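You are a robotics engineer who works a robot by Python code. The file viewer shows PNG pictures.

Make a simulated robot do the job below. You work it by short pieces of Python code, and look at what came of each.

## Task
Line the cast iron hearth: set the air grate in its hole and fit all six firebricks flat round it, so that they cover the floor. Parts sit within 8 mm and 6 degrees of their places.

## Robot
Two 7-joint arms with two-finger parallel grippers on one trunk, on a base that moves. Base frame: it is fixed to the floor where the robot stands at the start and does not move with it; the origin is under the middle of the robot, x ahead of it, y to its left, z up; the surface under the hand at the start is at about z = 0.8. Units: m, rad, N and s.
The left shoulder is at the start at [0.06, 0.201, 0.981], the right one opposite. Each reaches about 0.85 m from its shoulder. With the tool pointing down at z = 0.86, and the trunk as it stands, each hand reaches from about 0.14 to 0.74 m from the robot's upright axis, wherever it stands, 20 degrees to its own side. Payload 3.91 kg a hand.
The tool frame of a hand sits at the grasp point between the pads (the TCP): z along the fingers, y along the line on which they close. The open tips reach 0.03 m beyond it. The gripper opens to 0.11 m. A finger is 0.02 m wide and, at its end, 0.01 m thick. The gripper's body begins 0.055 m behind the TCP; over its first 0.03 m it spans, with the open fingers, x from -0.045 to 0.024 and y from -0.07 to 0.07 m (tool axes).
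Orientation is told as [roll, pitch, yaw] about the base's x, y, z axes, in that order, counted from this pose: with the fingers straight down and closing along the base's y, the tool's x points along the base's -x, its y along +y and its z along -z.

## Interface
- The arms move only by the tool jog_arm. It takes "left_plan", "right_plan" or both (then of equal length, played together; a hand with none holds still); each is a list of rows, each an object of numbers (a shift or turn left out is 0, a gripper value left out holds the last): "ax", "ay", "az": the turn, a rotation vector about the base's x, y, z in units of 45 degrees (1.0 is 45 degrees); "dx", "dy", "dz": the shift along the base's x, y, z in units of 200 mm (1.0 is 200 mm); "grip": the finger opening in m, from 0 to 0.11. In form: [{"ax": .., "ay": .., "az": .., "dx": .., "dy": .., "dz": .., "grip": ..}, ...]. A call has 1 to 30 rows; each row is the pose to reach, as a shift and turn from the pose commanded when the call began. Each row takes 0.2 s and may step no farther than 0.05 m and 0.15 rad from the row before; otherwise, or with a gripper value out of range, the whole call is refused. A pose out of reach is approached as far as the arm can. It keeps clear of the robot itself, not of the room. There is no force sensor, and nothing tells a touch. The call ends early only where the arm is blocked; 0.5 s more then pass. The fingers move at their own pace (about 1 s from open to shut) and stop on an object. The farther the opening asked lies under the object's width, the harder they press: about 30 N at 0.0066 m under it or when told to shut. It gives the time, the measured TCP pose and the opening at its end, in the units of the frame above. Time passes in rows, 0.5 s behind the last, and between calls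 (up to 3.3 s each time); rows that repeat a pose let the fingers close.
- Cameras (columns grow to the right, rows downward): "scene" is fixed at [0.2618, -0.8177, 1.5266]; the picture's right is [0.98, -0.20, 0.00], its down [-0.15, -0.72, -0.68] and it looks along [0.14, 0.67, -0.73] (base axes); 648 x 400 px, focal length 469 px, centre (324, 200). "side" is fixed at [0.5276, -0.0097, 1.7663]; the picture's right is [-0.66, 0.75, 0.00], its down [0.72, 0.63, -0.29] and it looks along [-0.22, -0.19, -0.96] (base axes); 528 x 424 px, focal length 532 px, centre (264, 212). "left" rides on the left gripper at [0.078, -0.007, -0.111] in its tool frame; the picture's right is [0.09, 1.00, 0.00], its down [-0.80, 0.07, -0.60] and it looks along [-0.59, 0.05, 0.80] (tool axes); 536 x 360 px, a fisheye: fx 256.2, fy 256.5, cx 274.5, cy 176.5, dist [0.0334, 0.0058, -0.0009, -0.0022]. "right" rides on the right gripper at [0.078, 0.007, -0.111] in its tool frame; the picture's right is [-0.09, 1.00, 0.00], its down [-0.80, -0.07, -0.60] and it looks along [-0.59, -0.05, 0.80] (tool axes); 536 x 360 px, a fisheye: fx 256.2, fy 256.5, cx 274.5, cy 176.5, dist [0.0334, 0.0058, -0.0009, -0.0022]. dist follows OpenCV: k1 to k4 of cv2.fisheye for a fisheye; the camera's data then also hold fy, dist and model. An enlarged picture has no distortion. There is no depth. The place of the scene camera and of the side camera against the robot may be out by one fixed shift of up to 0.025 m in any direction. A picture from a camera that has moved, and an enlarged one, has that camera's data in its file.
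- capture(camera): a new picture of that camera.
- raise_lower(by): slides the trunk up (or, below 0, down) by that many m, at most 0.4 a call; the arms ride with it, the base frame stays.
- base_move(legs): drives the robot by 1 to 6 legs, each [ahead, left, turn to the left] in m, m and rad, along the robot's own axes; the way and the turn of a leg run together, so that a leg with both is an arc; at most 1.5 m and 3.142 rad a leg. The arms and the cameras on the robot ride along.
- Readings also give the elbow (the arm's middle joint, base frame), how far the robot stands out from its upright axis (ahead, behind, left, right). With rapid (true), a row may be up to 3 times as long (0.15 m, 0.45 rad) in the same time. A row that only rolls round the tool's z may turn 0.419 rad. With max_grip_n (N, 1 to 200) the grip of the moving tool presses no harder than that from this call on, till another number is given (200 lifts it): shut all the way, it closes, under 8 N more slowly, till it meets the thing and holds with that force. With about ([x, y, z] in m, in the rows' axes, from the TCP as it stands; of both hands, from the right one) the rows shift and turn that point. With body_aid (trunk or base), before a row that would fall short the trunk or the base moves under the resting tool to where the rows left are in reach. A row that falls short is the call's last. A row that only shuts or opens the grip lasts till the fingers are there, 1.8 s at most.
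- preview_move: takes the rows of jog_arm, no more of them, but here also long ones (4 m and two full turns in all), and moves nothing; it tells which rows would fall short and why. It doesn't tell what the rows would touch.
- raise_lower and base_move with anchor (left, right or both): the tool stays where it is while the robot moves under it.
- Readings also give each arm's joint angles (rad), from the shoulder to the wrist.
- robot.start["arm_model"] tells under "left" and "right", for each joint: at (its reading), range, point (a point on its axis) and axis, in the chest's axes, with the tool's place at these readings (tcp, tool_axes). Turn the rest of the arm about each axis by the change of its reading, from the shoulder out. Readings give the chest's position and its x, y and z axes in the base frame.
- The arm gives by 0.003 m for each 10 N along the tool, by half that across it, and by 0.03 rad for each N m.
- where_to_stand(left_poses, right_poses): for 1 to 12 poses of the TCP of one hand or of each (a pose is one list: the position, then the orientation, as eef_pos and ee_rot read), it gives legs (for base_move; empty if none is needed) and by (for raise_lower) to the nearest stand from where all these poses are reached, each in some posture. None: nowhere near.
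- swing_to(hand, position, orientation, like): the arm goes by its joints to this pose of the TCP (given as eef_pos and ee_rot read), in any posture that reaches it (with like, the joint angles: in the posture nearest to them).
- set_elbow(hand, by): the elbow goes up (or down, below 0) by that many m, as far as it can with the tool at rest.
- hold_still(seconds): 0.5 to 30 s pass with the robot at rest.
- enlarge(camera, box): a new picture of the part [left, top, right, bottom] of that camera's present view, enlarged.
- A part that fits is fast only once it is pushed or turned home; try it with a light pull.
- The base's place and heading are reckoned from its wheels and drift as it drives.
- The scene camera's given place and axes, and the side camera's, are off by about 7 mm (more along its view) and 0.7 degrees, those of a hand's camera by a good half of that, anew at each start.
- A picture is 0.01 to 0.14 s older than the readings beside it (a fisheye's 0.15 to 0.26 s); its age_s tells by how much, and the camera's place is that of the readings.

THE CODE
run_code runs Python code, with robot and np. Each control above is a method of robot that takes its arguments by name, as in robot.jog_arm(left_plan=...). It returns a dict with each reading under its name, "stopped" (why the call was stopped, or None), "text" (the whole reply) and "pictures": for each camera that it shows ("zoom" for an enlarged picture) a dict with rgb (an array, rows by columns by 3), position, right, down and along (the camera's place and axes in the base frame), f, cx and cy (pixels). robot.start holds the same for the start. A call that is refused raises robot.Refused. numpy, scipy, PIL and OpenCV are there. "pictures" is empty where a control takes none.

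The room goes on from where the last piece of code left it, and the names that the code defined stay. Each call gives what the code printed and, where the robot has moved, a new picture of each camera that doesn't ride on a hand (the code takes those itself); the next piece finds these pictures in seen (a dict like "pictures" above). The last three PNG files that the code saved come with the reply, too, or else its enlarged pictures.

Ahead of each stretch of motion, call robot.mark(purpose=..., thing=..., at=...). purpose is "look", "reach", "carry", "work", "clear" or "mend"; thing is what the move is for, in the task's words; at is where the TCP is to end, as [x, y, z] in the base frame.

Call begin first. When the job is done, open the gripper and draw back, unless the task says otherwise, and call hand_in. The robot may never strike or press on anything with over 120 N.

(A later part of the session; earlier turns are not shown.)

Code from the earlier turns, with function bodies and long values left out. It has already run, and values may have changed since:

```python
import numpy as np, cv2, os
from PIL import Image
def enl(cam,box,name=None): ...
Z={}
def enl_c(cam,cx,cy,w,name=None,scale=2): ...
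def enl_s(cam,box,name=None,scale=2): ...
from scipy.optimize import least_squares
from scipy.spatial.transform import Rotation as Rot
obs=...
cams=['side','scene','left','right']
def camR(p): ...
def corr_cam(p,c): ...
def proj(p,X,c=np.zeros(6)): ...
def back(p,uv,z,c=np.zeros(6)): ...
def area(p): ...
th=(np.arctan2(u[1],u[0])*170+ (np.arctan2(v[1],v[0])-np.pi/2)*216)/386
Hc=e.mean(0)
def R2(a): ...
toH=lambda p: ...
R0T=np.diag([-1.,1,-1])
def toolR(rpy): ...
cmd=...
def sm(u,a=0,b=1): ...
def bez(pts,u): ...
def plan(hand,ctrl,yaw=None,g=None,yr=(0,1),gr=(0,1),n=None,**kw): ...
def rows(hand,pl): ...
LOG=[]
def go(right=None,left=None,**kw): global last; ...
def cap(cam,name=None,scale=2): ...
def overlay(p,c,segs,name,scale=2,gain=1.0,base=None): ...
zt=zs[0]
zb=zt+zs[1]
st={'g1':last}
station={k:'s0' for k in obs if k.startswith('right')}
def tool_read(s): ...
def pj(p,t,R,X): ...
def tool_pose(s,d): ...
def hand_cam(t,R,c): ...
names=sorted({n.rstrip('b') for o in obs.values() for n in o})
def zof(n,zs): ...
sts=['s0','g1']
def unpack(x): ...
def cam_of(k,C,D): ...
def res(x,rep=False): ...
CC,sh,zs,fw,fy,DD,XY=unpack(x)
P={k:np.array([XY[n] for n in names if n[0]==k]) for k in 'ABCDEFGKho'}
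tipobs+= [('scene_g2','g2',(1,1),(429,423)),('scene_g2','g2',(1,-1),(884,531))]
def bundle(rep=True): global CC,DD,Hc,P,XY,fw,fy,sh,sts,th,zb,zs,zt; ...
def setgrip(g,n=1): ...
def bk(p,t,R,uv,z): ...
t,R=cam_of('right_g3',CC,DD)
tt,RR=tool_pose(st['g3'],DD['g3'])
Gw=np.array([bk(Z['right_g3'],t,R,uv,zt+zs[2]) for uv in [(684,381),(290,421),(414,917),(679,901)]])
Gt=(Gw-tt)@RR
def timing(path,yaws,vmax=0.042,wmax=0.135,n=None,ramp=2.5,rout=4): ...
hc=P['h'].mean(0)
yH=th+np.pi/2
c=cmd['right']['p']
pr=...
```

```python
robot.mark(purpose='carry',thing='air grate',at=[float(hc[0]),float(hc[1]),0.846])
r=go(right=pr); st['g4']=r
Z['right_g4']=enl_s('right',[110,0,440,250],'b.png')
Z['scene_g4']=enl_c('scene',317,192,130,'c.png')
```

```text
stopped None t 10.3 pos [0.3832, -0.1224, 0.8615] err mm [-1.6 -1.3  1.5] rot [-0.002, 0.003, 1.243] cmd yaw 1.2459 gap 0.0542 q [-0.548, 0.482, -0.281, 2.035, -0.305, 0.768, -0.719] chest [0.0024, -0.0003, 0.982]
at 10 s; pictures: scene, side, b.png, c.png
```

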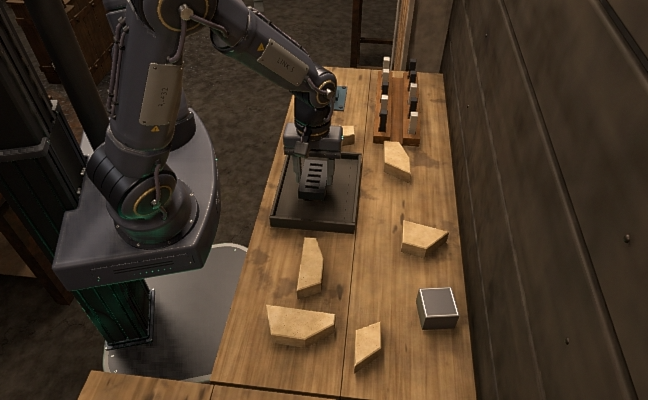

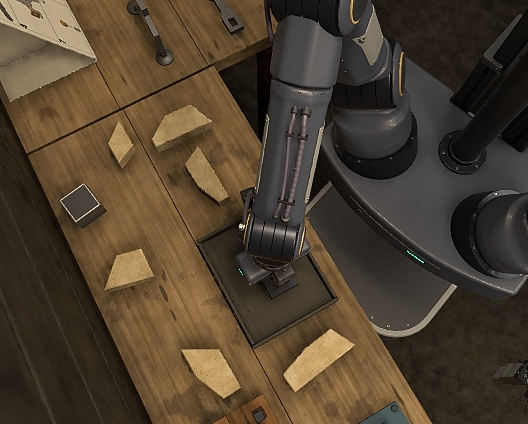

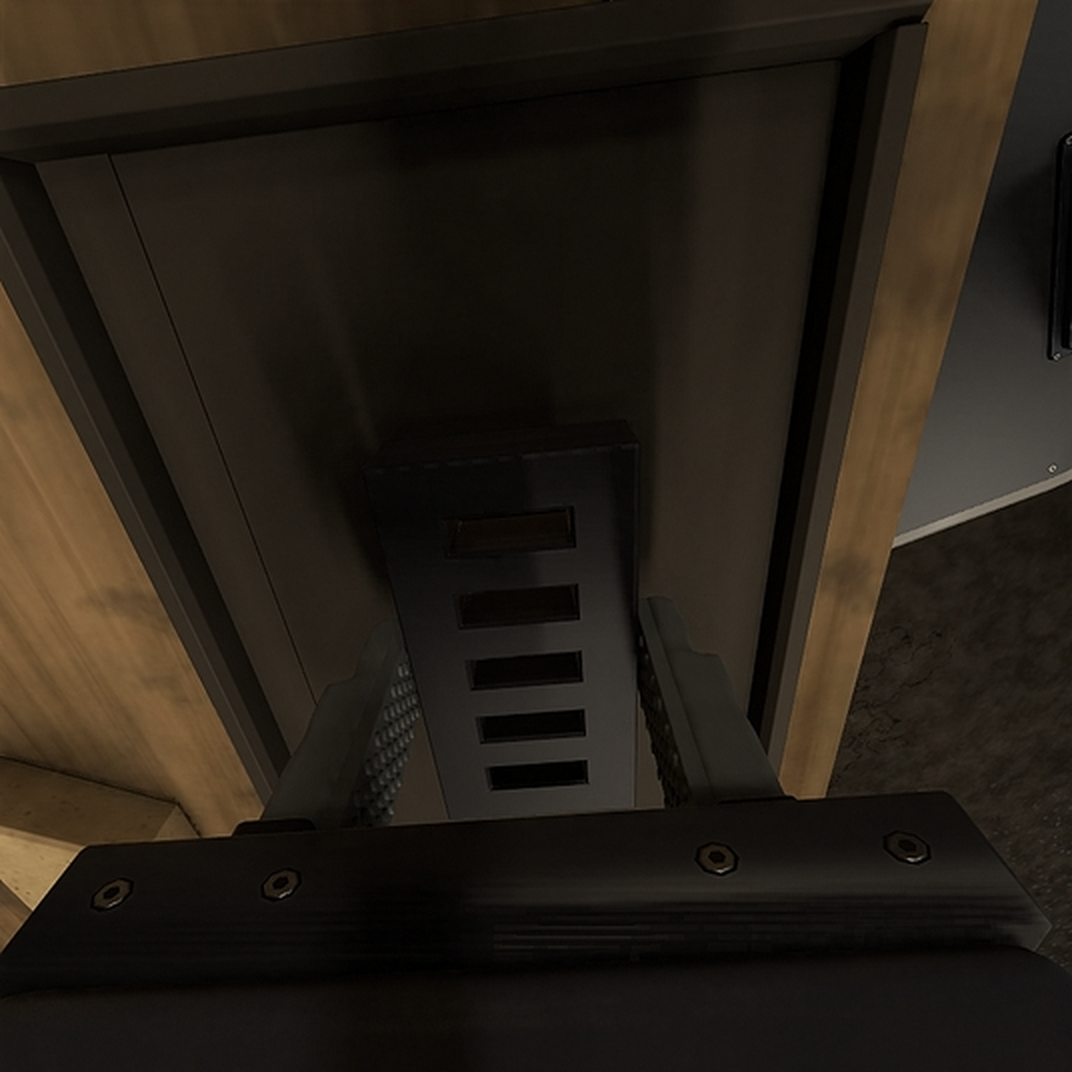

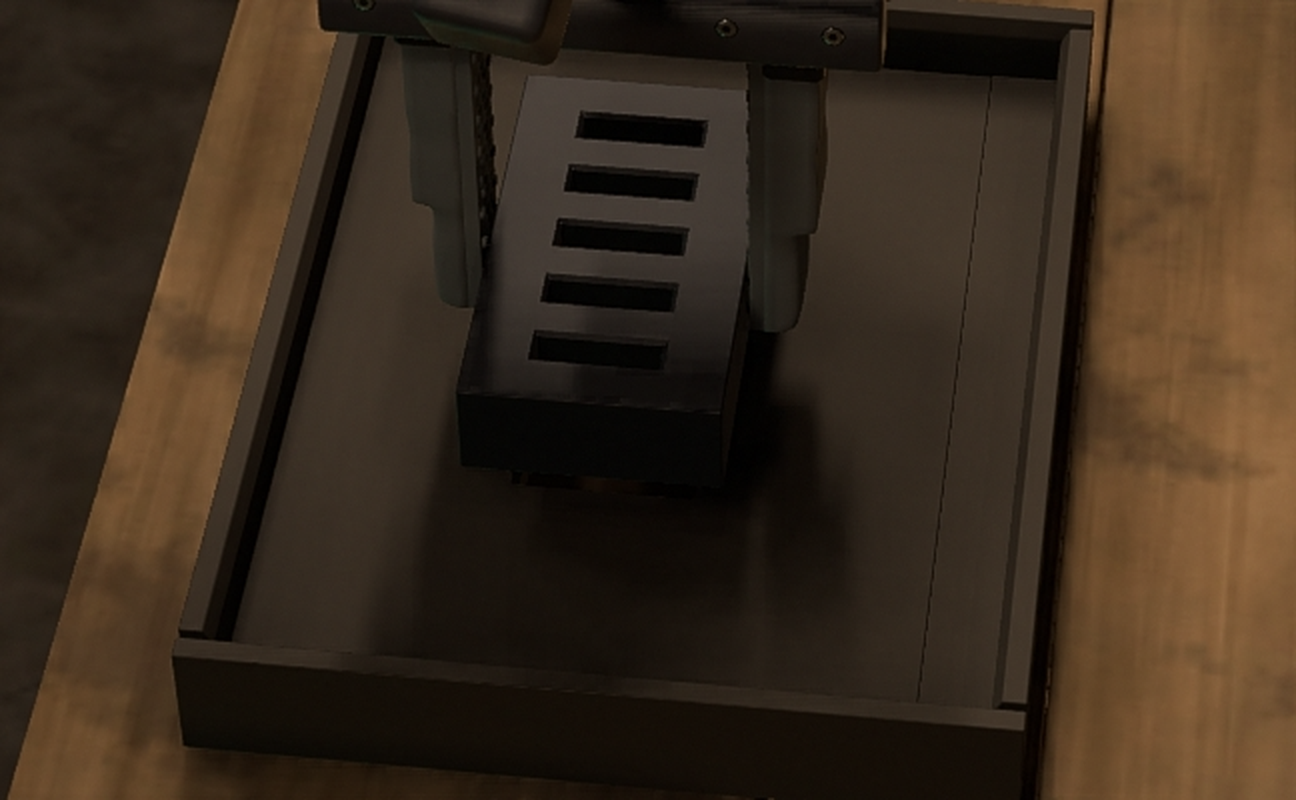

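```python
def show(p,name,gamma=0.6,scale=2,pts=None,cam=None,lines=None):
    im=(255*(p['rgb']/255.)**gamma).astype(np.uint8)
    im=cv2.resize(im,None,fx=scale,fy=scale,interpolation=cv2.INTER_CUBIC)
    if pts is not None:
        for a in pj(p,*cam,pts)*scale-0.5:
            if np.abs(a).max()<1e4: cv2.circle(im,tuple((a*16).round().astype(int)),56,(0,255,0),1,cv2.LINE_AA,4)
    Image.fromarray(im).save(name)
Z['side_g4']=enl_c('side',278,285,88)
Z['scene_g4']=enl_c('scene',317,185,108)
Z['right_g4']=enl_s('right',[110,0,440,250])
tt,RR=tool_pose(st['g4'],np.zeros(6)); Gp=tt+Gt@RR.T
show(Z['side_g4'],'a.png',pts=Gp,cam=corr_cam(Z['side_g4'],CC['side']))
show(Z['scene_g4'],'b.png',pts=Gp,cam=corr_cam(Z['scene_g4'],CC['scene']))
show(Z['right_g4'],'c.png',pts=Gp,cam=hand_cam(tt,RR,CC['right']))
```

```text
at 10 s; pictures: a.png, b.png, c.png
```

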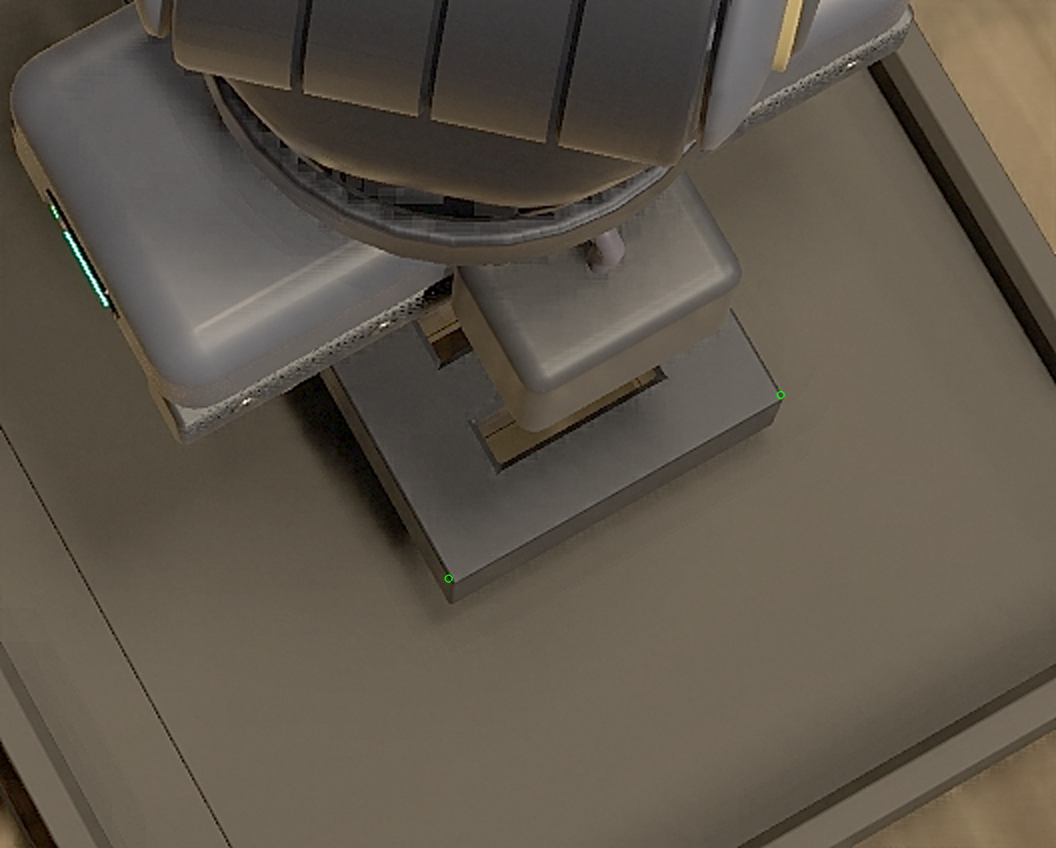

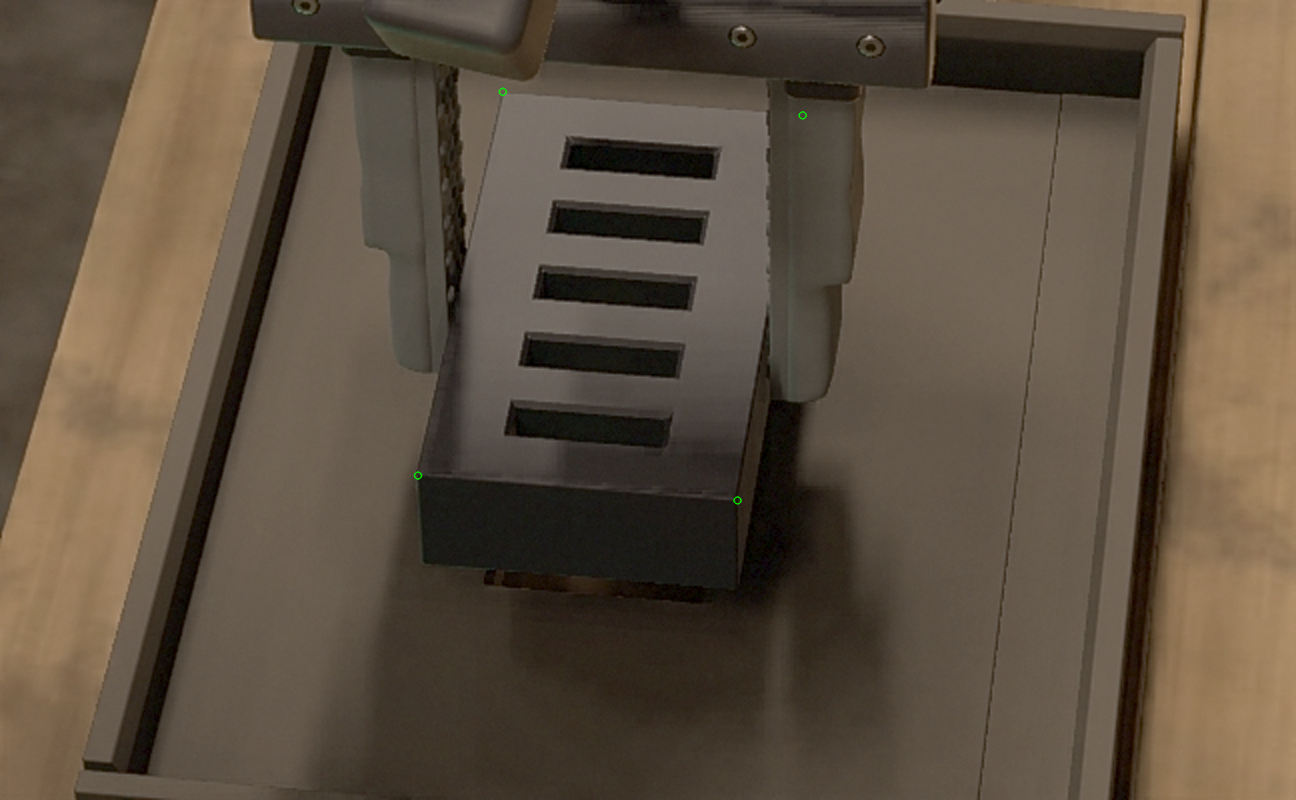

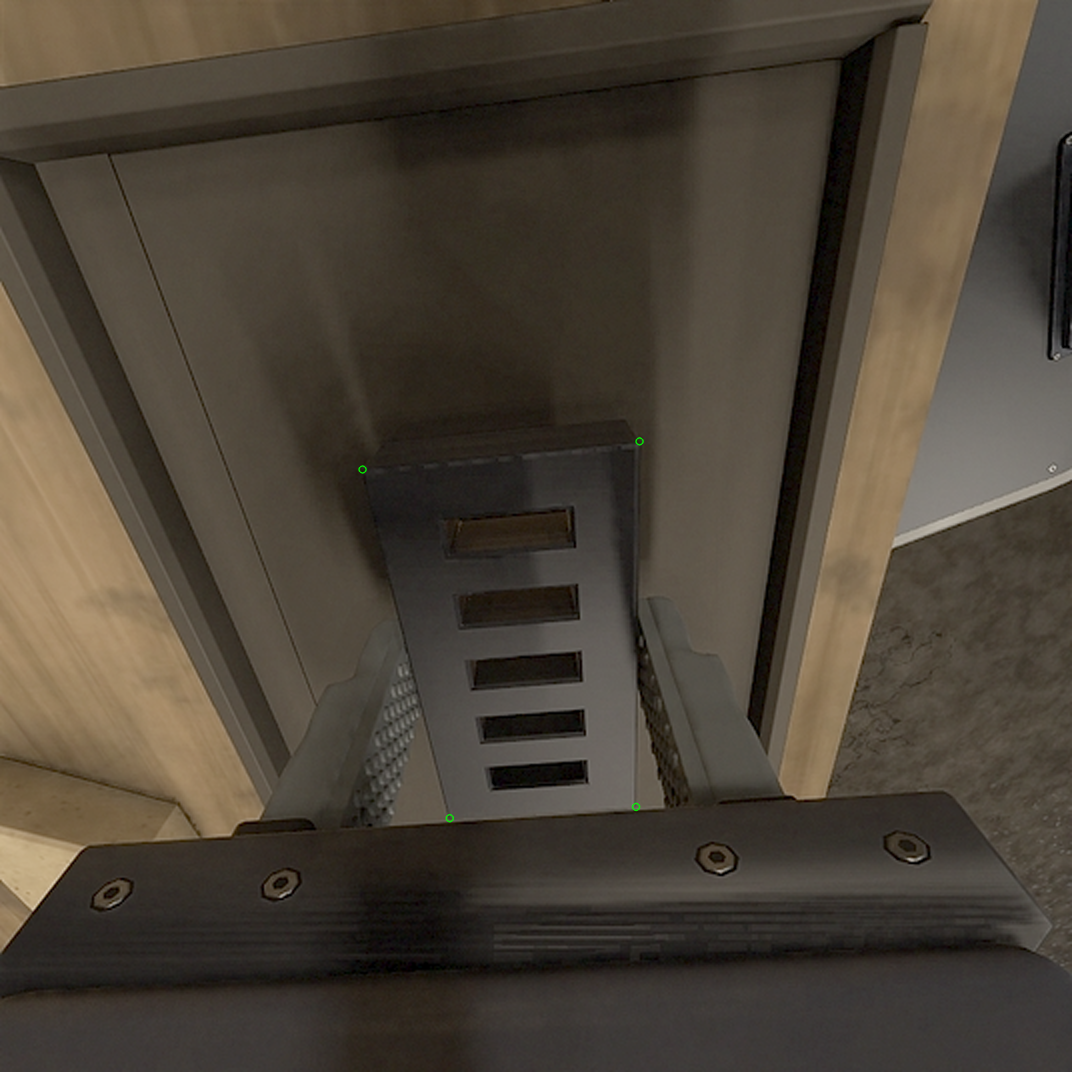

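```python
def toH(p): return (np.asarray(p)[...,:2]-Hc)@R2(th)*1000
def fromH(q): return Hc+np.asarray(q)/1000@R2(th).T
def fit_held(s,Ot,ob,sp=0.0012,sr=0.004):
    def f(d):
        tt,RR=tool_pose(s,d); W=tt+Ot@RR.T; r=[]
        for k,o in ob.items():
            cam=corr_cam(Z[k],CC[k.split('_')[0]])
            for i,uv in o.items(): r+=list((pj(Z[k],*cam,W[i])[0]*2-uv)/1.5)
        return np.r_[r,d[:3]/sp,d[3:]/sr]
    so=least_squares(f,np.zeros(6),x_scale=0.001); d=so.x
    tt,RR=tool_pose(s,d); print('d',(d*1000).round(1),'res',(so.fun[:-6]*1.5).round(1))
    return tt+Ot@RR.T,tt,RR
def rigid2(a,b):
    ca,cb=a.mean(0),b.mean(0); A=a-ca;B=b-cb
    ang=np.arctan2((A[:,0]*B[:,1]-A[:,1]*B[:,0]).sum(),(A*B).sum())
    return ang,ca,cb
W,tt,RR=fit_held(st['g4'],Gt,{'side_g4':{2:(452,582),3:(782,398)},'scene_g4':{0:(418,475),1:(738,498),3:(503,93)}})
print(toH(W).round(1),W[:,2].round(4),toH(W).mean(0).round(2),'hole',toH(P['h']).mean(0).round(2))
ang,ca,cb=rigid2(W[:,:2],P['h']); print(np.degrees(ang),(cb-ca)*1000)
```

```text
d [ 0.1  0.5 -0.3 -2.8 -0.8  1.1] res [-0.9 -0.1  0.9 -0.   0.5 -0.2 -0.1  1.  -0.3 -0.8]
[[-35.9 -47.7]
 [ 18.2 -47.6]
 [ 18.3  50.3]
 [-36.1  50.8]] [0.8454 0.8458 0.845  0.8446] [-8.87  1.43] hole [-7.57  3.11]
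0.08816216015014035 [1.76960368 1.1789421 ]
at 10 s; pictures: none, as the robot has not moved
```

```python
c=cmd['right']['p']; d=(cb-ca)*0.85
tgt=np.array([c[0]+d[0],c[1]+d[1],c[2]-0.0140])
pr=plan('right',[[tgt[0],tgt[1],c[2]],[tgt[0],tgt[1],c[2]-0.003],tgt],yaw=cmd['right']['yaw']+ang,n=5)
robot.mark(purpose='carry',thing='air grate',at=[float(v) for v in tgt])
r=go(right=pr); st['g5']=r
def look(tag,Ot=None,side=(278,285,88),scene=(317,190,108),box=[110,0,440,250]):
    s=st[tag]; tt,RR=tool_pose(s,np.zeros(6)); Wp=None if Ot is None else tt+Ot@RR.T
    Z['side_'+tag]=enl_c('side',*side); Z['scene_'+tag]=enl_c('scene',*scene); Z['right_'+tag]=enl_s('right',box)
    show(Z['side_'+tag],'a.png',pts=Wp,cam=corr_cam(Z['side_'+tag],CC['side']))
    show(Z['scene_'+tag],'b.png',pts=Wp,cam=corr_cam(Z['scene_'+tag],CC['scene']))
    show(Z['right_'+tag],'c.png',pts=Wp,cam=hand_cam(tt,RR,CC['right']))
    if Wp is not None: print('pred',toH(Wp).round(1),Wp[:,2].round(4),toH(Wp).mean(0).round(1))
look('g5',Gt)
```

```text
stopped None t 11.4 pos [0.3859, -0.1199, 0.8474] err mm [-0.4  0.2  1.4] rot [0.0, 0.003, 1.243] cmd yaw 1.2474 gap 0.0542 q [-0.532, 0.517, -0.279, 2.037, -0.307, 0.728, -0.721] chest [0.0023, -0.0002, 0.982]
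pred [[-34.2 -45. ]
 [ 19.9 -44.9]
 [ 20.1  53. ]
 [-34.2  53.5]] [0.8316 0.8319 0.8313 0.8311] [-7.1  4.2]
at 11 s; pictures: scene, side, a.png, b.png, c.png
```

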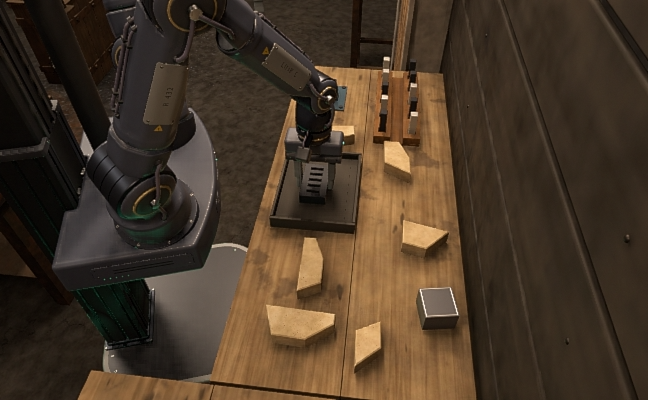

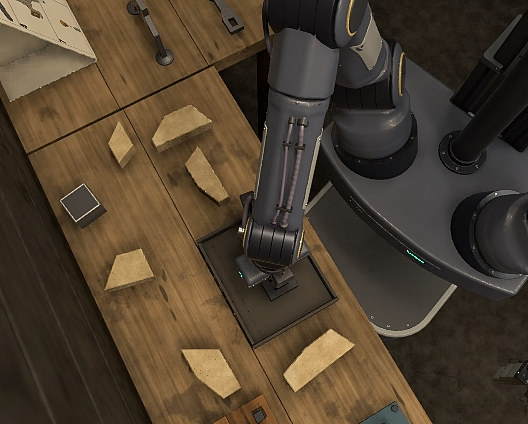

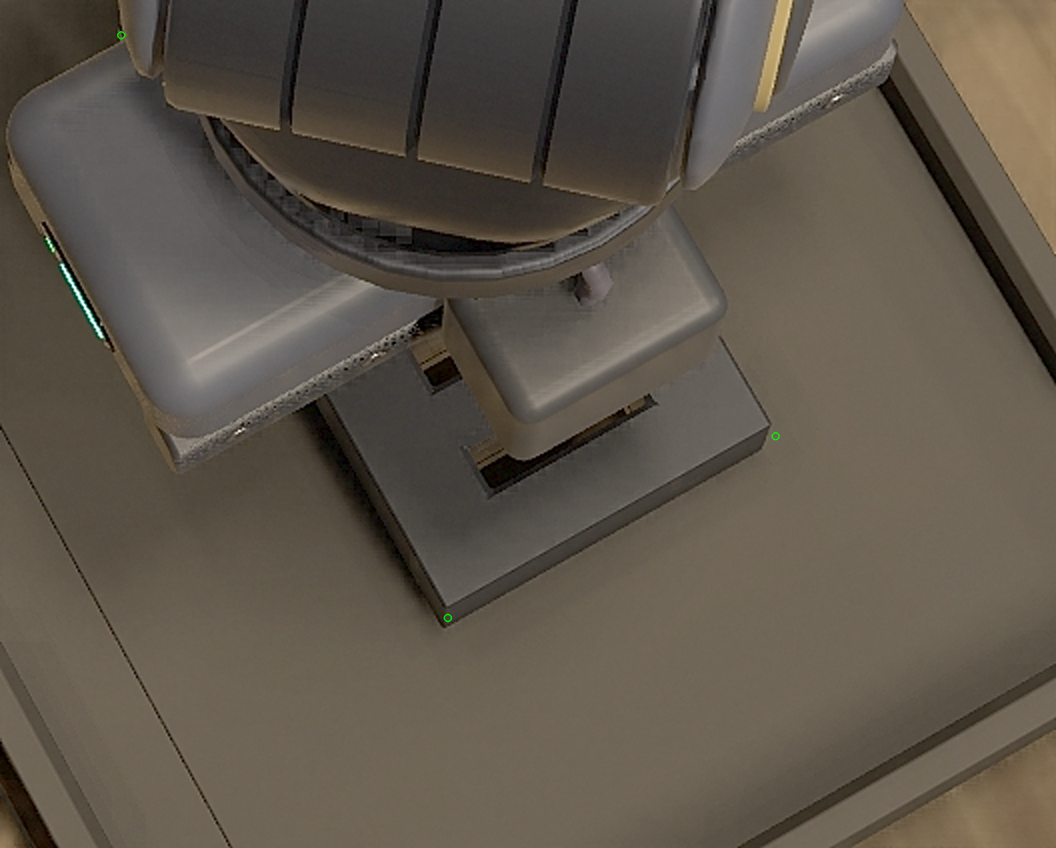

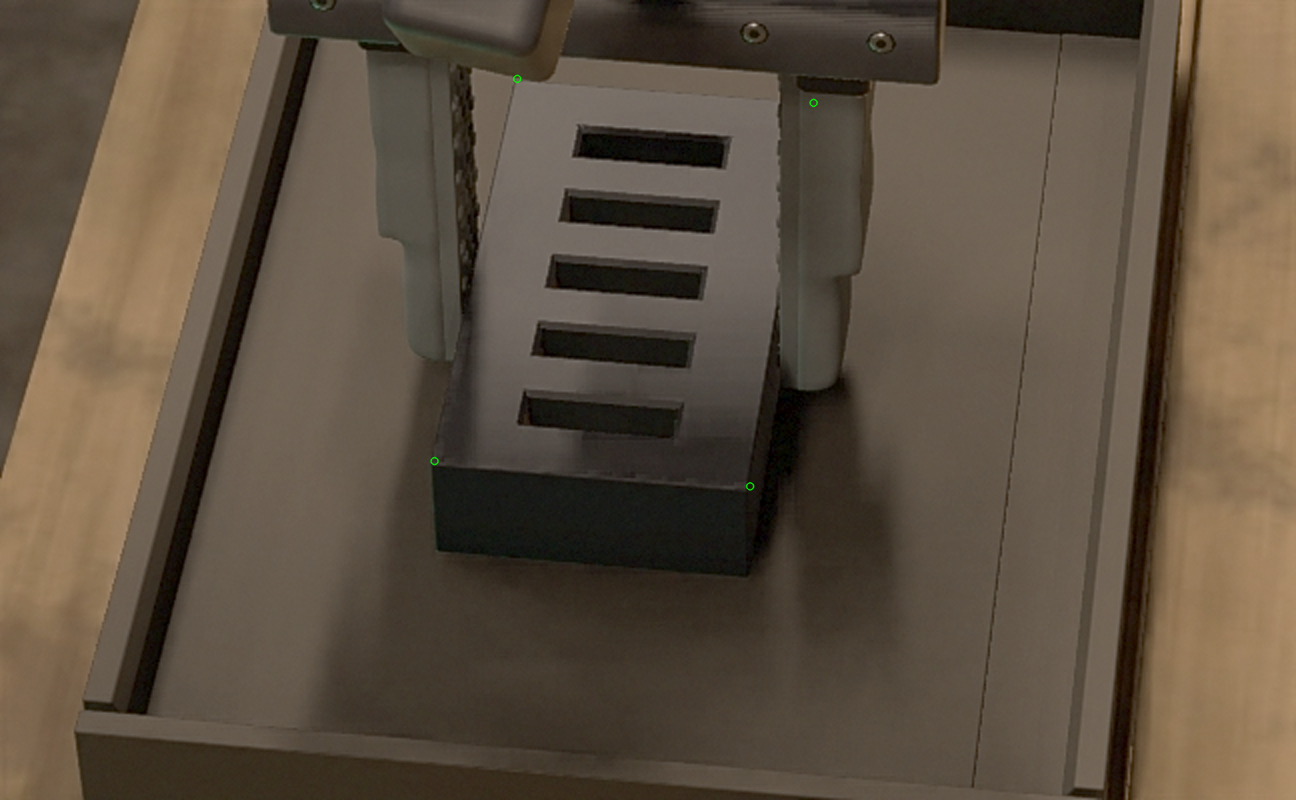

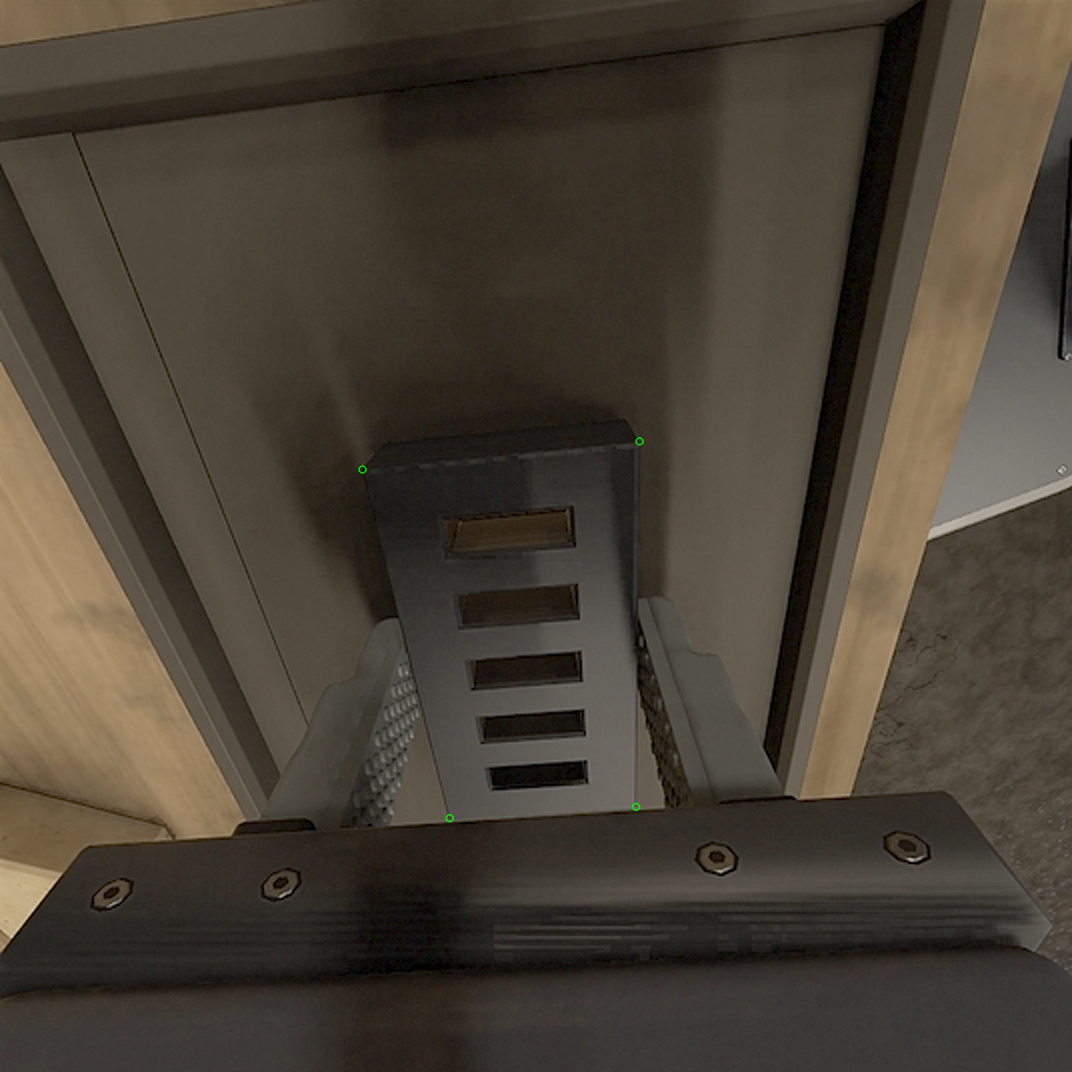

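```python
W,tt,RR=fit_held(st['g5'],Gt,{'side_g5':{2:(445,607),3:(771,426)},'scene_g5':{0:(434,464),1:(750,488),3:(516,81)}})
print(toH(W).round(1),W[:,2].round(4),toH(W).mean(0).round(2),'hole',toH(P['h']).mean(0).round(2), 'tool',tt.round(4),'cmd',cmd['right']['p'].round(4))
print('seat z',zt+zs[4]+zs[2]-zs[3])
t,R=hand_cam(tt,RR,CC['right'])
print('floor corner',toH(bk(Z['right_g5'],t,R,(885,25),zt+zs[4])), toH(bk(Z['right_g5'],t,R,(73,133),zt+zs[4])))
zf=zt+zs[4]
for k,uv,n in [('side_H1',(757,155),'c0'),('side_H1',(104,503),'c1'),('side_H4',(912,516),'c3'),('side_H4',(604,0),'-x wall'),('side_H4',(345,847),'+y wall'),('scene_g4',(1138,99),'c2'),('scene_g4',(932,85),'+y'),('scene_g4',(150,773),'-x'),('scene_g4',(330,47),'-x')]:
    print(n,toH(bk(Z[k],*corr_cam(Z[k],CC[k.split('_')[0]]),uv,zf)).round(1))
```

```text
d [-0.5 -1.4  0.9 -0.7 -0.7  2.3] res [-1.1  1.2  0.4 -0.1 -0.4 -0.1 -0.2  0.4 -0.8 -0.1]
[[-34.  -46.5]
 [ 20.  -46.3]
 [ 20.   51.6]
 [-34.3  52. ]] [0.8325 0.8328 0.8322 0.8319] [-7.09  2.71] hole [-7.57  3.11] tool [ 0.3854 -0.1213  0.8483] cmd [ 0.3863 -0.1201  0.846 ]
seat z 0.8313882292213576
floor corner [ -76.14292797 -101.12605278] [  62.91857763 -101.2660991 ]
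c0 [ -77.8 -100.8]
c1 [  77.6 -101.4]
c3 [-77.7 100. ]
-x wall [-77.8  -1.5]
+y wall [ 32.1 100.4]
c2 [ 76.8 101.1]
+y [ 37.7 100.7]
-x [-76.7 -88.4]
-x [-77.5  98.4]
at 11 s; pictures: none, as the robot has not moved
```

```python
def centroid(p):
    q=np.roll(p,-1,0); cr=p[:,0]*q[:,1]-q[:,0]*p[:,1]; return ((p+q)*cr[:,None]).sum(0)/(3*cr.sum())
outer={'A':(4,0,0),'B':(4,0,-90),'C':(3,0,-90),'D':(2,3,90),'E':(3,4,90),'F':(4,0,180)}
inner={'A':(1,2),'B':(1,2),'C':(1,2),'D':(0,1),'E':(0,1),'F':(1,2)}
S={};ROT={}
for k,(i,j,a) in outer.items():
    p=P[k]*1000; e=p[j]-p[i]; e2=p[inner[k][0]]-p[inner[k][1]]; e=e+e2
    ROT[k]=np.radians(a)-np.arctan2(e[1],e[0])   # world-at-start -> hearth frame
    S[k]=(p-centroid(p))@R2(ROT[k]).T
WX=(-77.6,77.4); WY=(-101.0,100.5)
GH=np.array([[-27,-49],[27,-49],[27,49],[-27,49.]])+[-7.3,2.9]
def edge_d(p,i,j,q):
    e=p[j]-p[i]; n=np.array([e[1],-e[0]])/np.hypot(*e); return (q-p[i])@n
WALL=np.array([[WX[0],WY[0]],[WX[0],WY[1]],[WX[1],WY[1]],[WX[1],WY[0]]])  # clockwise, so that normals point inward
pairs=[('A',(4,0),'W',(3,0)),('A',(3,4),'W',(0,1)),('A',(1,2),'G',(0,1)),('A',(2,3),'C',(0,1)),('A',(0,1),'E',(1,2)),
('C',(3,0),'W',(0,1)),('C',(1,2),'G',(3,0)),('C',(2,3),'B',(0,1)),('B',(4,0),'W',(0,1)),('B',(3,4),'W',(1,2)),('B',(1,2),'G',(3,0)),('B',(2,3),'F',(0,1)),
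('F',(4,0),'W',(1,2)),('F',(3,4),'W',(2,3)),('F',(1,2),'G',(2,3)),('F',(2,3),'D',(3,0)),('D',(2,3),'W',(2,3)),('D',(0,1),'G',(1,2)),('D',(1,2),'E',(4,0)),
('E',(3,4),'W',(2,3)),('E',(2,3),'W',(3,0)),('E',(0,1),'G',(1,2))]
def gaps(Q,only=None):
    out={}
    for a,ea,b,eb in pairs:
        if a not in Q or b not in Q or (only and only not in(a,b)): continue
        if b in 'WG': g=edge_d(Q[b],*eb,Q[a][list(ea)])
        else: g=edge_d(Q[b],*eb,Q[a][list(ea)])
        out[f'{a}{ea[0]}{ea[1]}-{b}']=g
    return out
init=dict(A=(-14,-77),B=(-58,38),C=(-58,-38),D=(52,23),E=(52,-45),F=(13,78))
def lay(v): 
    Q={k:S[k]+v[2*i:2*i+2] for i,k in enumerate('ABCDEF')}; Q['W']=WALL; Q['G']=GH; return Q
so=least_squares(lambda v:np.concatenate(list(gaps(lay(v[:12])).values()))-v[12],np.r_[np.ravel([init[k] for k in 'ABCDEF']),1.5])
T=lay(so.x[:12]); print(so.x.round(1))
for k,g in gaps(T).items(): print(k,g.round(1))
for k in 'ABCDEF': print(k,T[k].round(1).tolist(),'turn',np.degrees(ROT[k]+th).round(1))
import matplotlib
```

```text
[-17.  -76.7 -58.2  41.1 -56.8 -37.   51.6  23.8  49.4 -51.1  13.4  78.
   1.3]
A40-W [1.3 1.2]
A34-W [1.4 1.4]
A12-G [1.4 1.5]
A23-C [1.1 1.2]
A01-E [1.3 1.2]
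C30-W [1.6 1.5]
C12-G [1.6 1.6]
C23-B [1.2 1.1]
B40-W [1.4 1.5]
B34-W [1.1 1.4]
B12-G [1.7 1.6]
B23-F [1.  1.4]
F40-W [1.6 1.2]
F34-W [1.2 1.2]
F12-G [1.2 1.6]
F23-D [1.5 1.1]
D23-W [1.4 1.3]
D01-G [1.3 1.4]
D12-E [1.4 1.2]
E34-W [1.2 1.2]
E23-W [1.2 1.4]
E01-G [1.3 1.3]
A [[41.2, -99.8], [20.3, -47.5], [-35.0, -47.6], [-76.2, -80.8], [-76.2, -99.7]] turn -177.8
B [[-76.1, -18.2], [-36.0, 0.8], [-35.9, 51.9], [-53.6, 99.4], [-76.2, 99.1]] turn -1.9
C [[-76.1, -79.2], [-35.9, -46.9], [-35.9, -0.5], [-76.0, -19.4]] turn -2.4
D [[21.0, 52.2], [21.1, 7.3], [76.0, -25.6], [76.1, 63.5]] turn -76.7
E [[21.0, 5.7], [21.0, -46.0], [42.6, -99.8], [76.2, -99.6], [76.2, -27.1]] turn 177.6
F [[-52.1, 99.3], [-35.3, 53.1], [20.4, 53.5], [76.2, 64.7], [76.2, 98.9]] turn -7.2
Traceback (most recent call last):
  File "code28", line 34, in <module>
    import matplotlib
ModuleNotFoundError: No module named 'matplotlib'
at 11 s; pictures: none, as the robot has not moved
```

```python
cH={k:so.x[2*i:2*i+2] for i,k in enumerate('ABCDEF')}
gH=dict(A=(-15.5,-73.65),B=(-56.05,40.0),C=(-56.0,-34.0),D=(48.55,24.5),E=(48.6,-35.5),F=(9.0,76.2))
wid=dict(A=0.0522,B=0.0402,C=0.0402,D=0.055,E=0.0552,F=0.0458)
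yawPlace=dict(A=th+np.pi,B=th+np.pi/2,C=th+np.pi/2,D=th-np.pi/2,E=th-np.pi/2,F=th)
def pick_pose(k):
    pw=centroid(P[k])+R2(-ROT[k])@(np.array(gH[k])-cH[k])/1000
    turn=ROT[k]+th
    if k=='A': turn+=2*np.pi
    if k=='E': turn-=2*np.pi
    return pw,yawPlace[k]-turn
for k in 'BCAEDF': print(k,pick_pose(k)[0].round(4),np.degrees([pick_pose(k)[1],yawPlace[k]]).round(1))
c=cmd['right']; p0=c['p']-[0,0,0.0012]
robot.mark(purpose='clear',thing='air grate',at=[float(p0[0]),float(p0[1]),0.89])
r=go(right=[(p0,c['yaw'],0.0),(p0,c['yaw'],0.066)])
pw,yw=pick_pose('B'); c=cmd['right']['p']
pr=plan('right',[[c[0],c[1],0.92],[c[0],c[1],0.93],[pw[0],pw[1],0.94],[pw[0],pw[1],0.93],[pw[0],pw[1],0.882]],yaw=yw,yr=(0.2,0.8),vmax=0.04)
robot.mark(purpose='reach',thing='firebrick',at=[float(pw[0]),float(pw[1]),0.852])
r=go(right=pr); st['b1']=r
def W3(k): return np.c_[P[k],np.full(len(P[k]),zb)]
def look_pick(tag,k,box=[130,0,420,250]):
    s=st[tag]; tt,RR=tool_pose(s,np.zeros(6)); Wp=W3(k)
    uv=pj(robot.start['pictures']['scene'],*corr_cam(robot.start['pictures']['scene'],CC['scene']),np.r_[pick_pose(k)[0],0.838])[0]
    Z['scene_'+tag]=enl_c('scene',uv[0],min(uv[1],365),108); Z['right_'+tag]=enl_s('right',box)
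    tips=tt+np.array([[a*fw,b*(s['right_finger_gap']/2+fy),0.03] for a in(1,-1) for b in(1,-1)])@RR.T
    show(Z['scene_'+tag],'b.png',pts=np.r_[Wp,tips],cam=corr_cam(Z['scene_'+tag],CC['scene']),gamma=0.8)
    show(Z['right_'+tag],'c.png',pts=Wp,cam=hand_cam(tt,RR,CC['right']),gamma=0.8)
look_pick('b1','B')
Z['side_b1']=enl_c('side',270,272,88); show(Z['side_b1'],'a.png',pts=np.c_[fromH(GH),np.full(4,0.8314)],cam=corr_cam(Z['side_b1'],CC['side']))
```

```text
B [ 0.3375 -0.3302] [73.3 71.4]
C [ 0.3972 -0.4925] [73.8 71.4]
A [ 0.2904 -0.4406] [-20.8 161.4]
E [ 0.5744 -0.0949] [  73.8 -108.6]
D [ 0.5504 -0.3088] [ -32.  -108.6]
F [0.4419 0.0367] [-11.4 -18.6]
stopped None t 12.3 pos [0.3848, -0.1207, 0.8463] err mm [-1.5 -0.6  1.5] rot [0.002, 0.004, 1.243] cmd yaw 1.2474 gap 0.0652 q [-0.527, 0.524, -0.279, 2.039, -0.305, 0.721, -0.723] chest [0.0021, -0.0002, 0.982]
stopped None t 14.8 pos [0.3346, -0.3291, 0.8834] err mm [-2.9  1.1  1.4] rot [0.0, 0.002, 1.28] cmd yaw 1.2791 gap 0.0652 q [-0.161, 0.14, -0.49, 2.11, -0.367, 0.829, -1.365] chest [0.0005, -0.0003, 0.982]
at 15 s; pictures: scene, side, b.png, c.png, a.png
```

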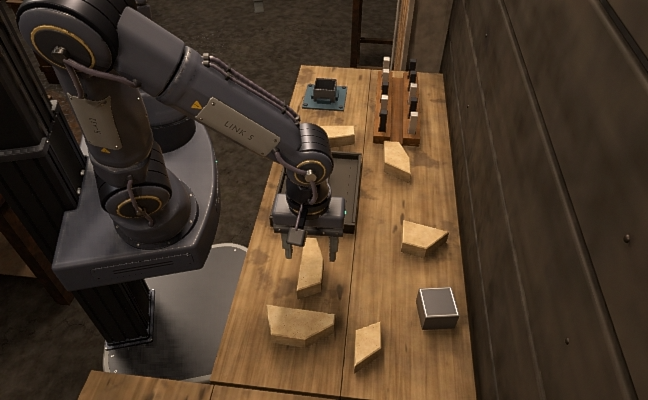

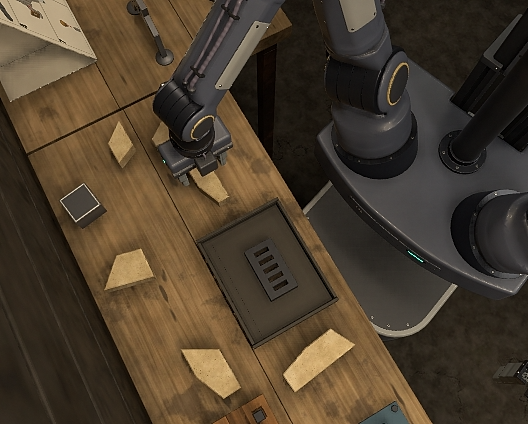

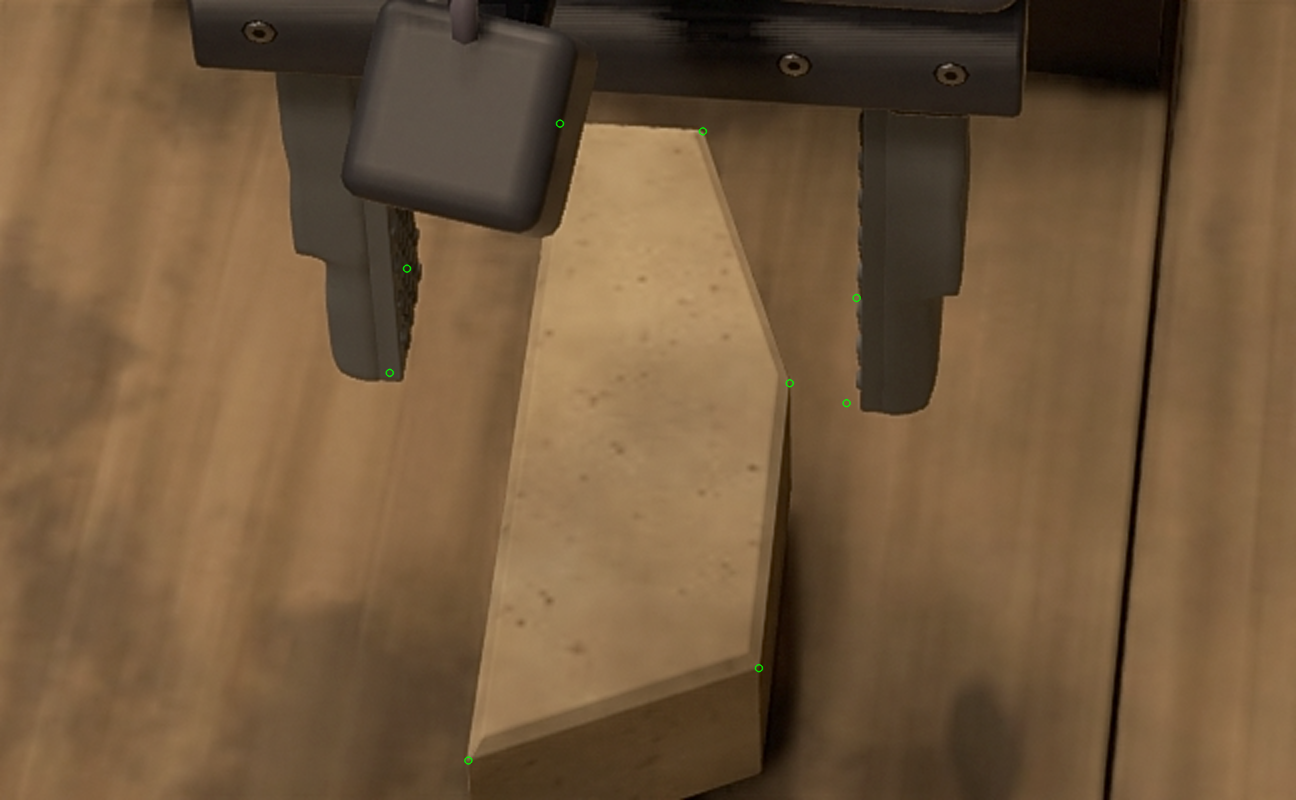

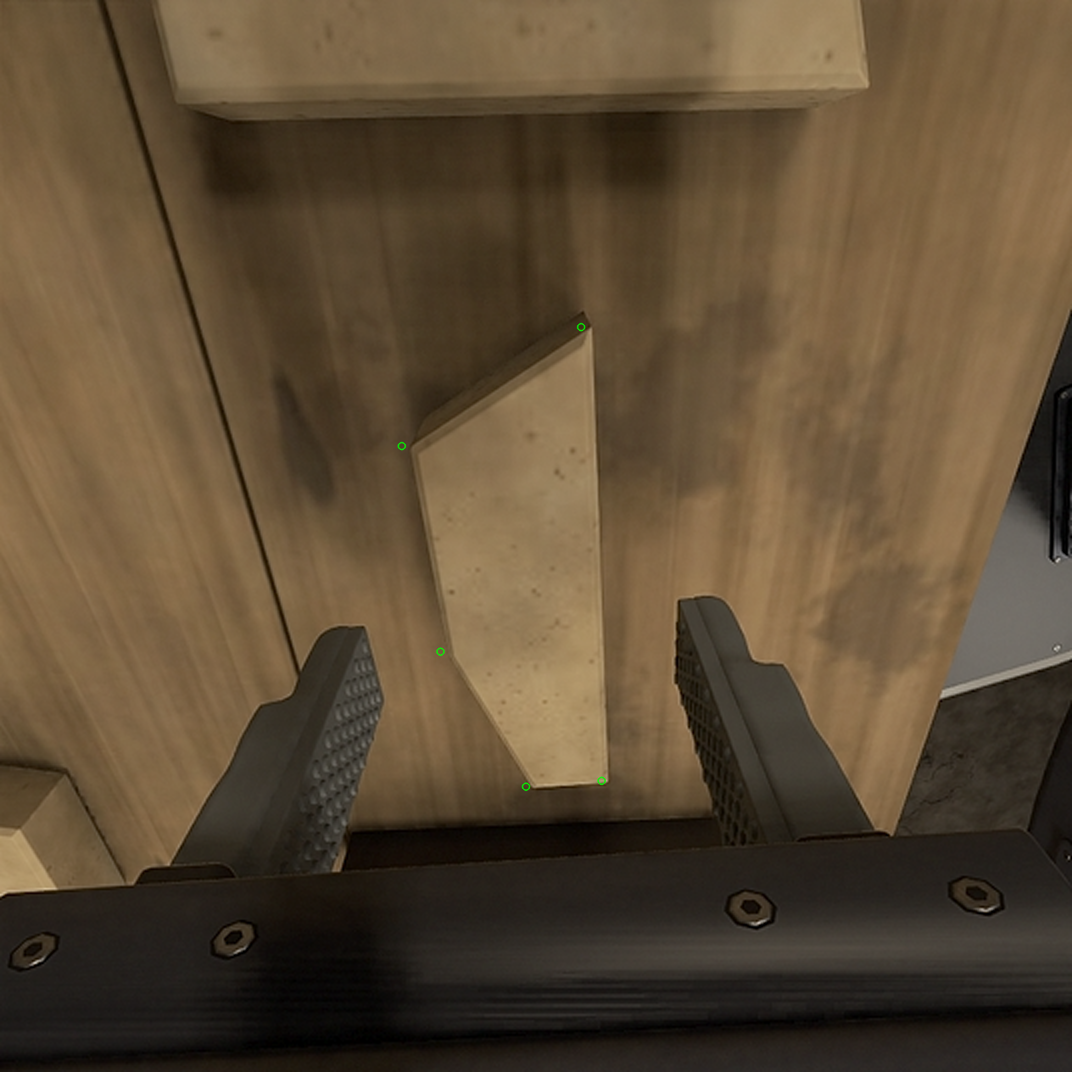

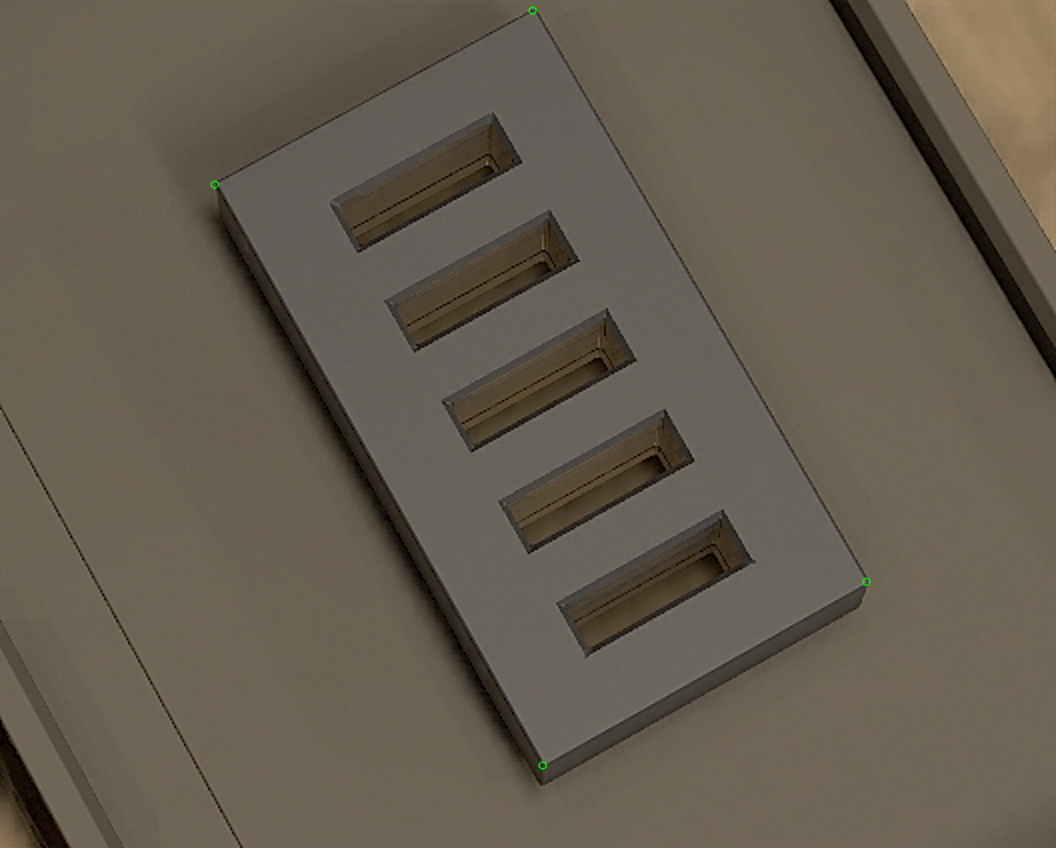

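```python
for tag,i in dict(g1=0,g2=1,g3=2,g4=3,g5=4,b1=6).items():
    st[tag]['cmd']=LOG[i][0]['right']; assert st[tag]['time_s']==LOG[i][1]['time_s']
def tool_read(s):
    p=np.array(s['right_eef_pos'])
    if 'cmd' in s: p=(p+s['cmd']['p'])/2
    return p,toolR(s['right_ee_rot'])
def note(tag): st[tag]=dict(last); st[tag]['cmd']=dict(cmd['right'])
obs['right_b1']=dict(B0=(592,327),B1=(412,447),B2=(451,656),B3=(533,788),B4=(608,783),A4=(176,102),A0=(869,88)); station['right_b1']='b1'
tipobs+=[('scene_b1','b1',(1,1),(403,381)),('scene_b1','b1',(1,-1),(861,410))]
bundle(True)
for tag in ['g1','g2','g3','b1']:
    tt,RR=tool_pose(st[tag],DD[tag]); print(tag,'true-cmd',((tt-st[tag]['cmd']['p'])*1000).round(1),'read-cmd',((np.array(st[tag]['right_eef_pos'])-st[tag]['cmd']['p'])*1000).round(1),'rpy',(Rot.from_matrix(RR@R0T).as_euler('xyz')-[0,0,st[tag]['cmd']['yaw']]).round(4))
```

```text
side_B B1 [-0.7 -3.3]
side_B B2b [2.6 3.4]
scene_BG G1b [-3.6 -0.3]
right_BG B2 [-3.5 -1.2]
side_C C3b [ 3.4 -4. ]
right_H h1 [-1.8  3.9]
side_H2 o2 [ 0.1 -3.7]
left_H h1 [-3.2  0.8]
right_g3 A3b [-3.7  2.7]
right_b1 B2 [-2.8 -2.1]
tip right_g1 1 -1 [1.3 0.6]
tip right_g1 -1 -1 [0.1 1.5]
tip right_g1 1 1 [-0.1  0.8]
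tip right_g1 -1 1 [ 0.9 -2.9]
tip scene_g1 1 1 [-0.   0.1]
tip scene_g1 1 -1 [0.2 1.8]
tip right_BG 1 1 [ 1.  -0.6]
tip right_BG -1 1 [-0.9 -0.8]
tip right_AC 1 -1 [-0.5 -1.1]
tip right_AC -1 -1 [-0.6  2. ]
tip scene_g2 1 1 [1.9 0.5]
tip scene_g2 1 -1 [-1.7 -0.3]
tip scene_b1 1 1 [ 0.5 -1.5]
tip scene_b1 1 -1 [-0.1 -0.4]
rms 0.6800579054726243
side [-0.0005 -0.001  -0.0115  0.0001  0.0013  0.0075]
scene [-0.0042 -0.0066 -0.0084  0.0164 -0.0006 -0.0045]
left [-0.0011 -0.      0.0026 -0.0099  0.0056  0.003 ]
right [0.0002 0.0023 0.0031 0.0045 0.005  0.0005]
[0.8011 0.0274 0.0263 0.0051 0.0093 0.0249] 0.0096 0.0009
{'b1': array([ 0.3, -0.3, -0.2,  0.2,  0.2,  0.4]), 'g1': array([-0.1,  0.9, -0.9, -0.3,  0.2, -0.9]), 'g2': array([-0.1,  0.1,  0.2,  0. ,  0. , -0. ]), 'g3': array([-0.3,  0.2,  1. ,  0.7, -0.4, -0.5]), 's0': array([ 0.3, -0.8, -0.2, -0.8, -0.1, -0. ])}
hearth [ 0.3909 -0.1265] -18.63 hole [ 0.3847 -0.1212] K [ 0.4258 -0.4056]
g1 true-cmd [-0.2  1.2 -0.9] read-cmd [-0.3  0.7  0.1] rpy [0.0031 0.0013 0.0013]
g2 true-cmd [0.  0.3 0.2] read-cmd [0.2 0.4 0. ] rpy [ 0.0041 -0.002  -0.0013]
g3 true-cmd [-0.2  0.6  1.2] read-cmd [0.2 0.7 0.3] rpy [ 0.004  -0.0028 -0.0018]
b1 true-cmd [-1.1  0.2  0.5] read-cmd [-2.9  1.1  1.4] rpy [0.0003 0.0019 0.0013]
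at 15 s; pictures: none, as the robot has not moved
```

```python
pw,yw=pick_pose('B')
tgt=np.array([pw[0]+0.0006,pw[1],0.8515])
pr=plan('right',[[tgt[0],tgt[1],0.87],tgt],yaw=yw,g=0.058,n=5)
robot.mark(purpose='reach',thing='firebrick',at=[float(v) for v in tgt])
r=go(right=pr); note('b2')
look_pick('b2','B')
```

```text
stopped None t 16.2 pos [0.3374, -0.3292, 0.8515] err mm [-0.6  1.1  0. ] rot [0.002, 0.002, 1.281] cmd yaw 1.2794 gap 0.0575 q [-0.115, 0.225, -0.494, 2.136, -0.346, 0.712, -1.389] chest [0.0006, -0.0003, 0.982]
at 16 s; pictures: scene, side, b.png, c.png
```

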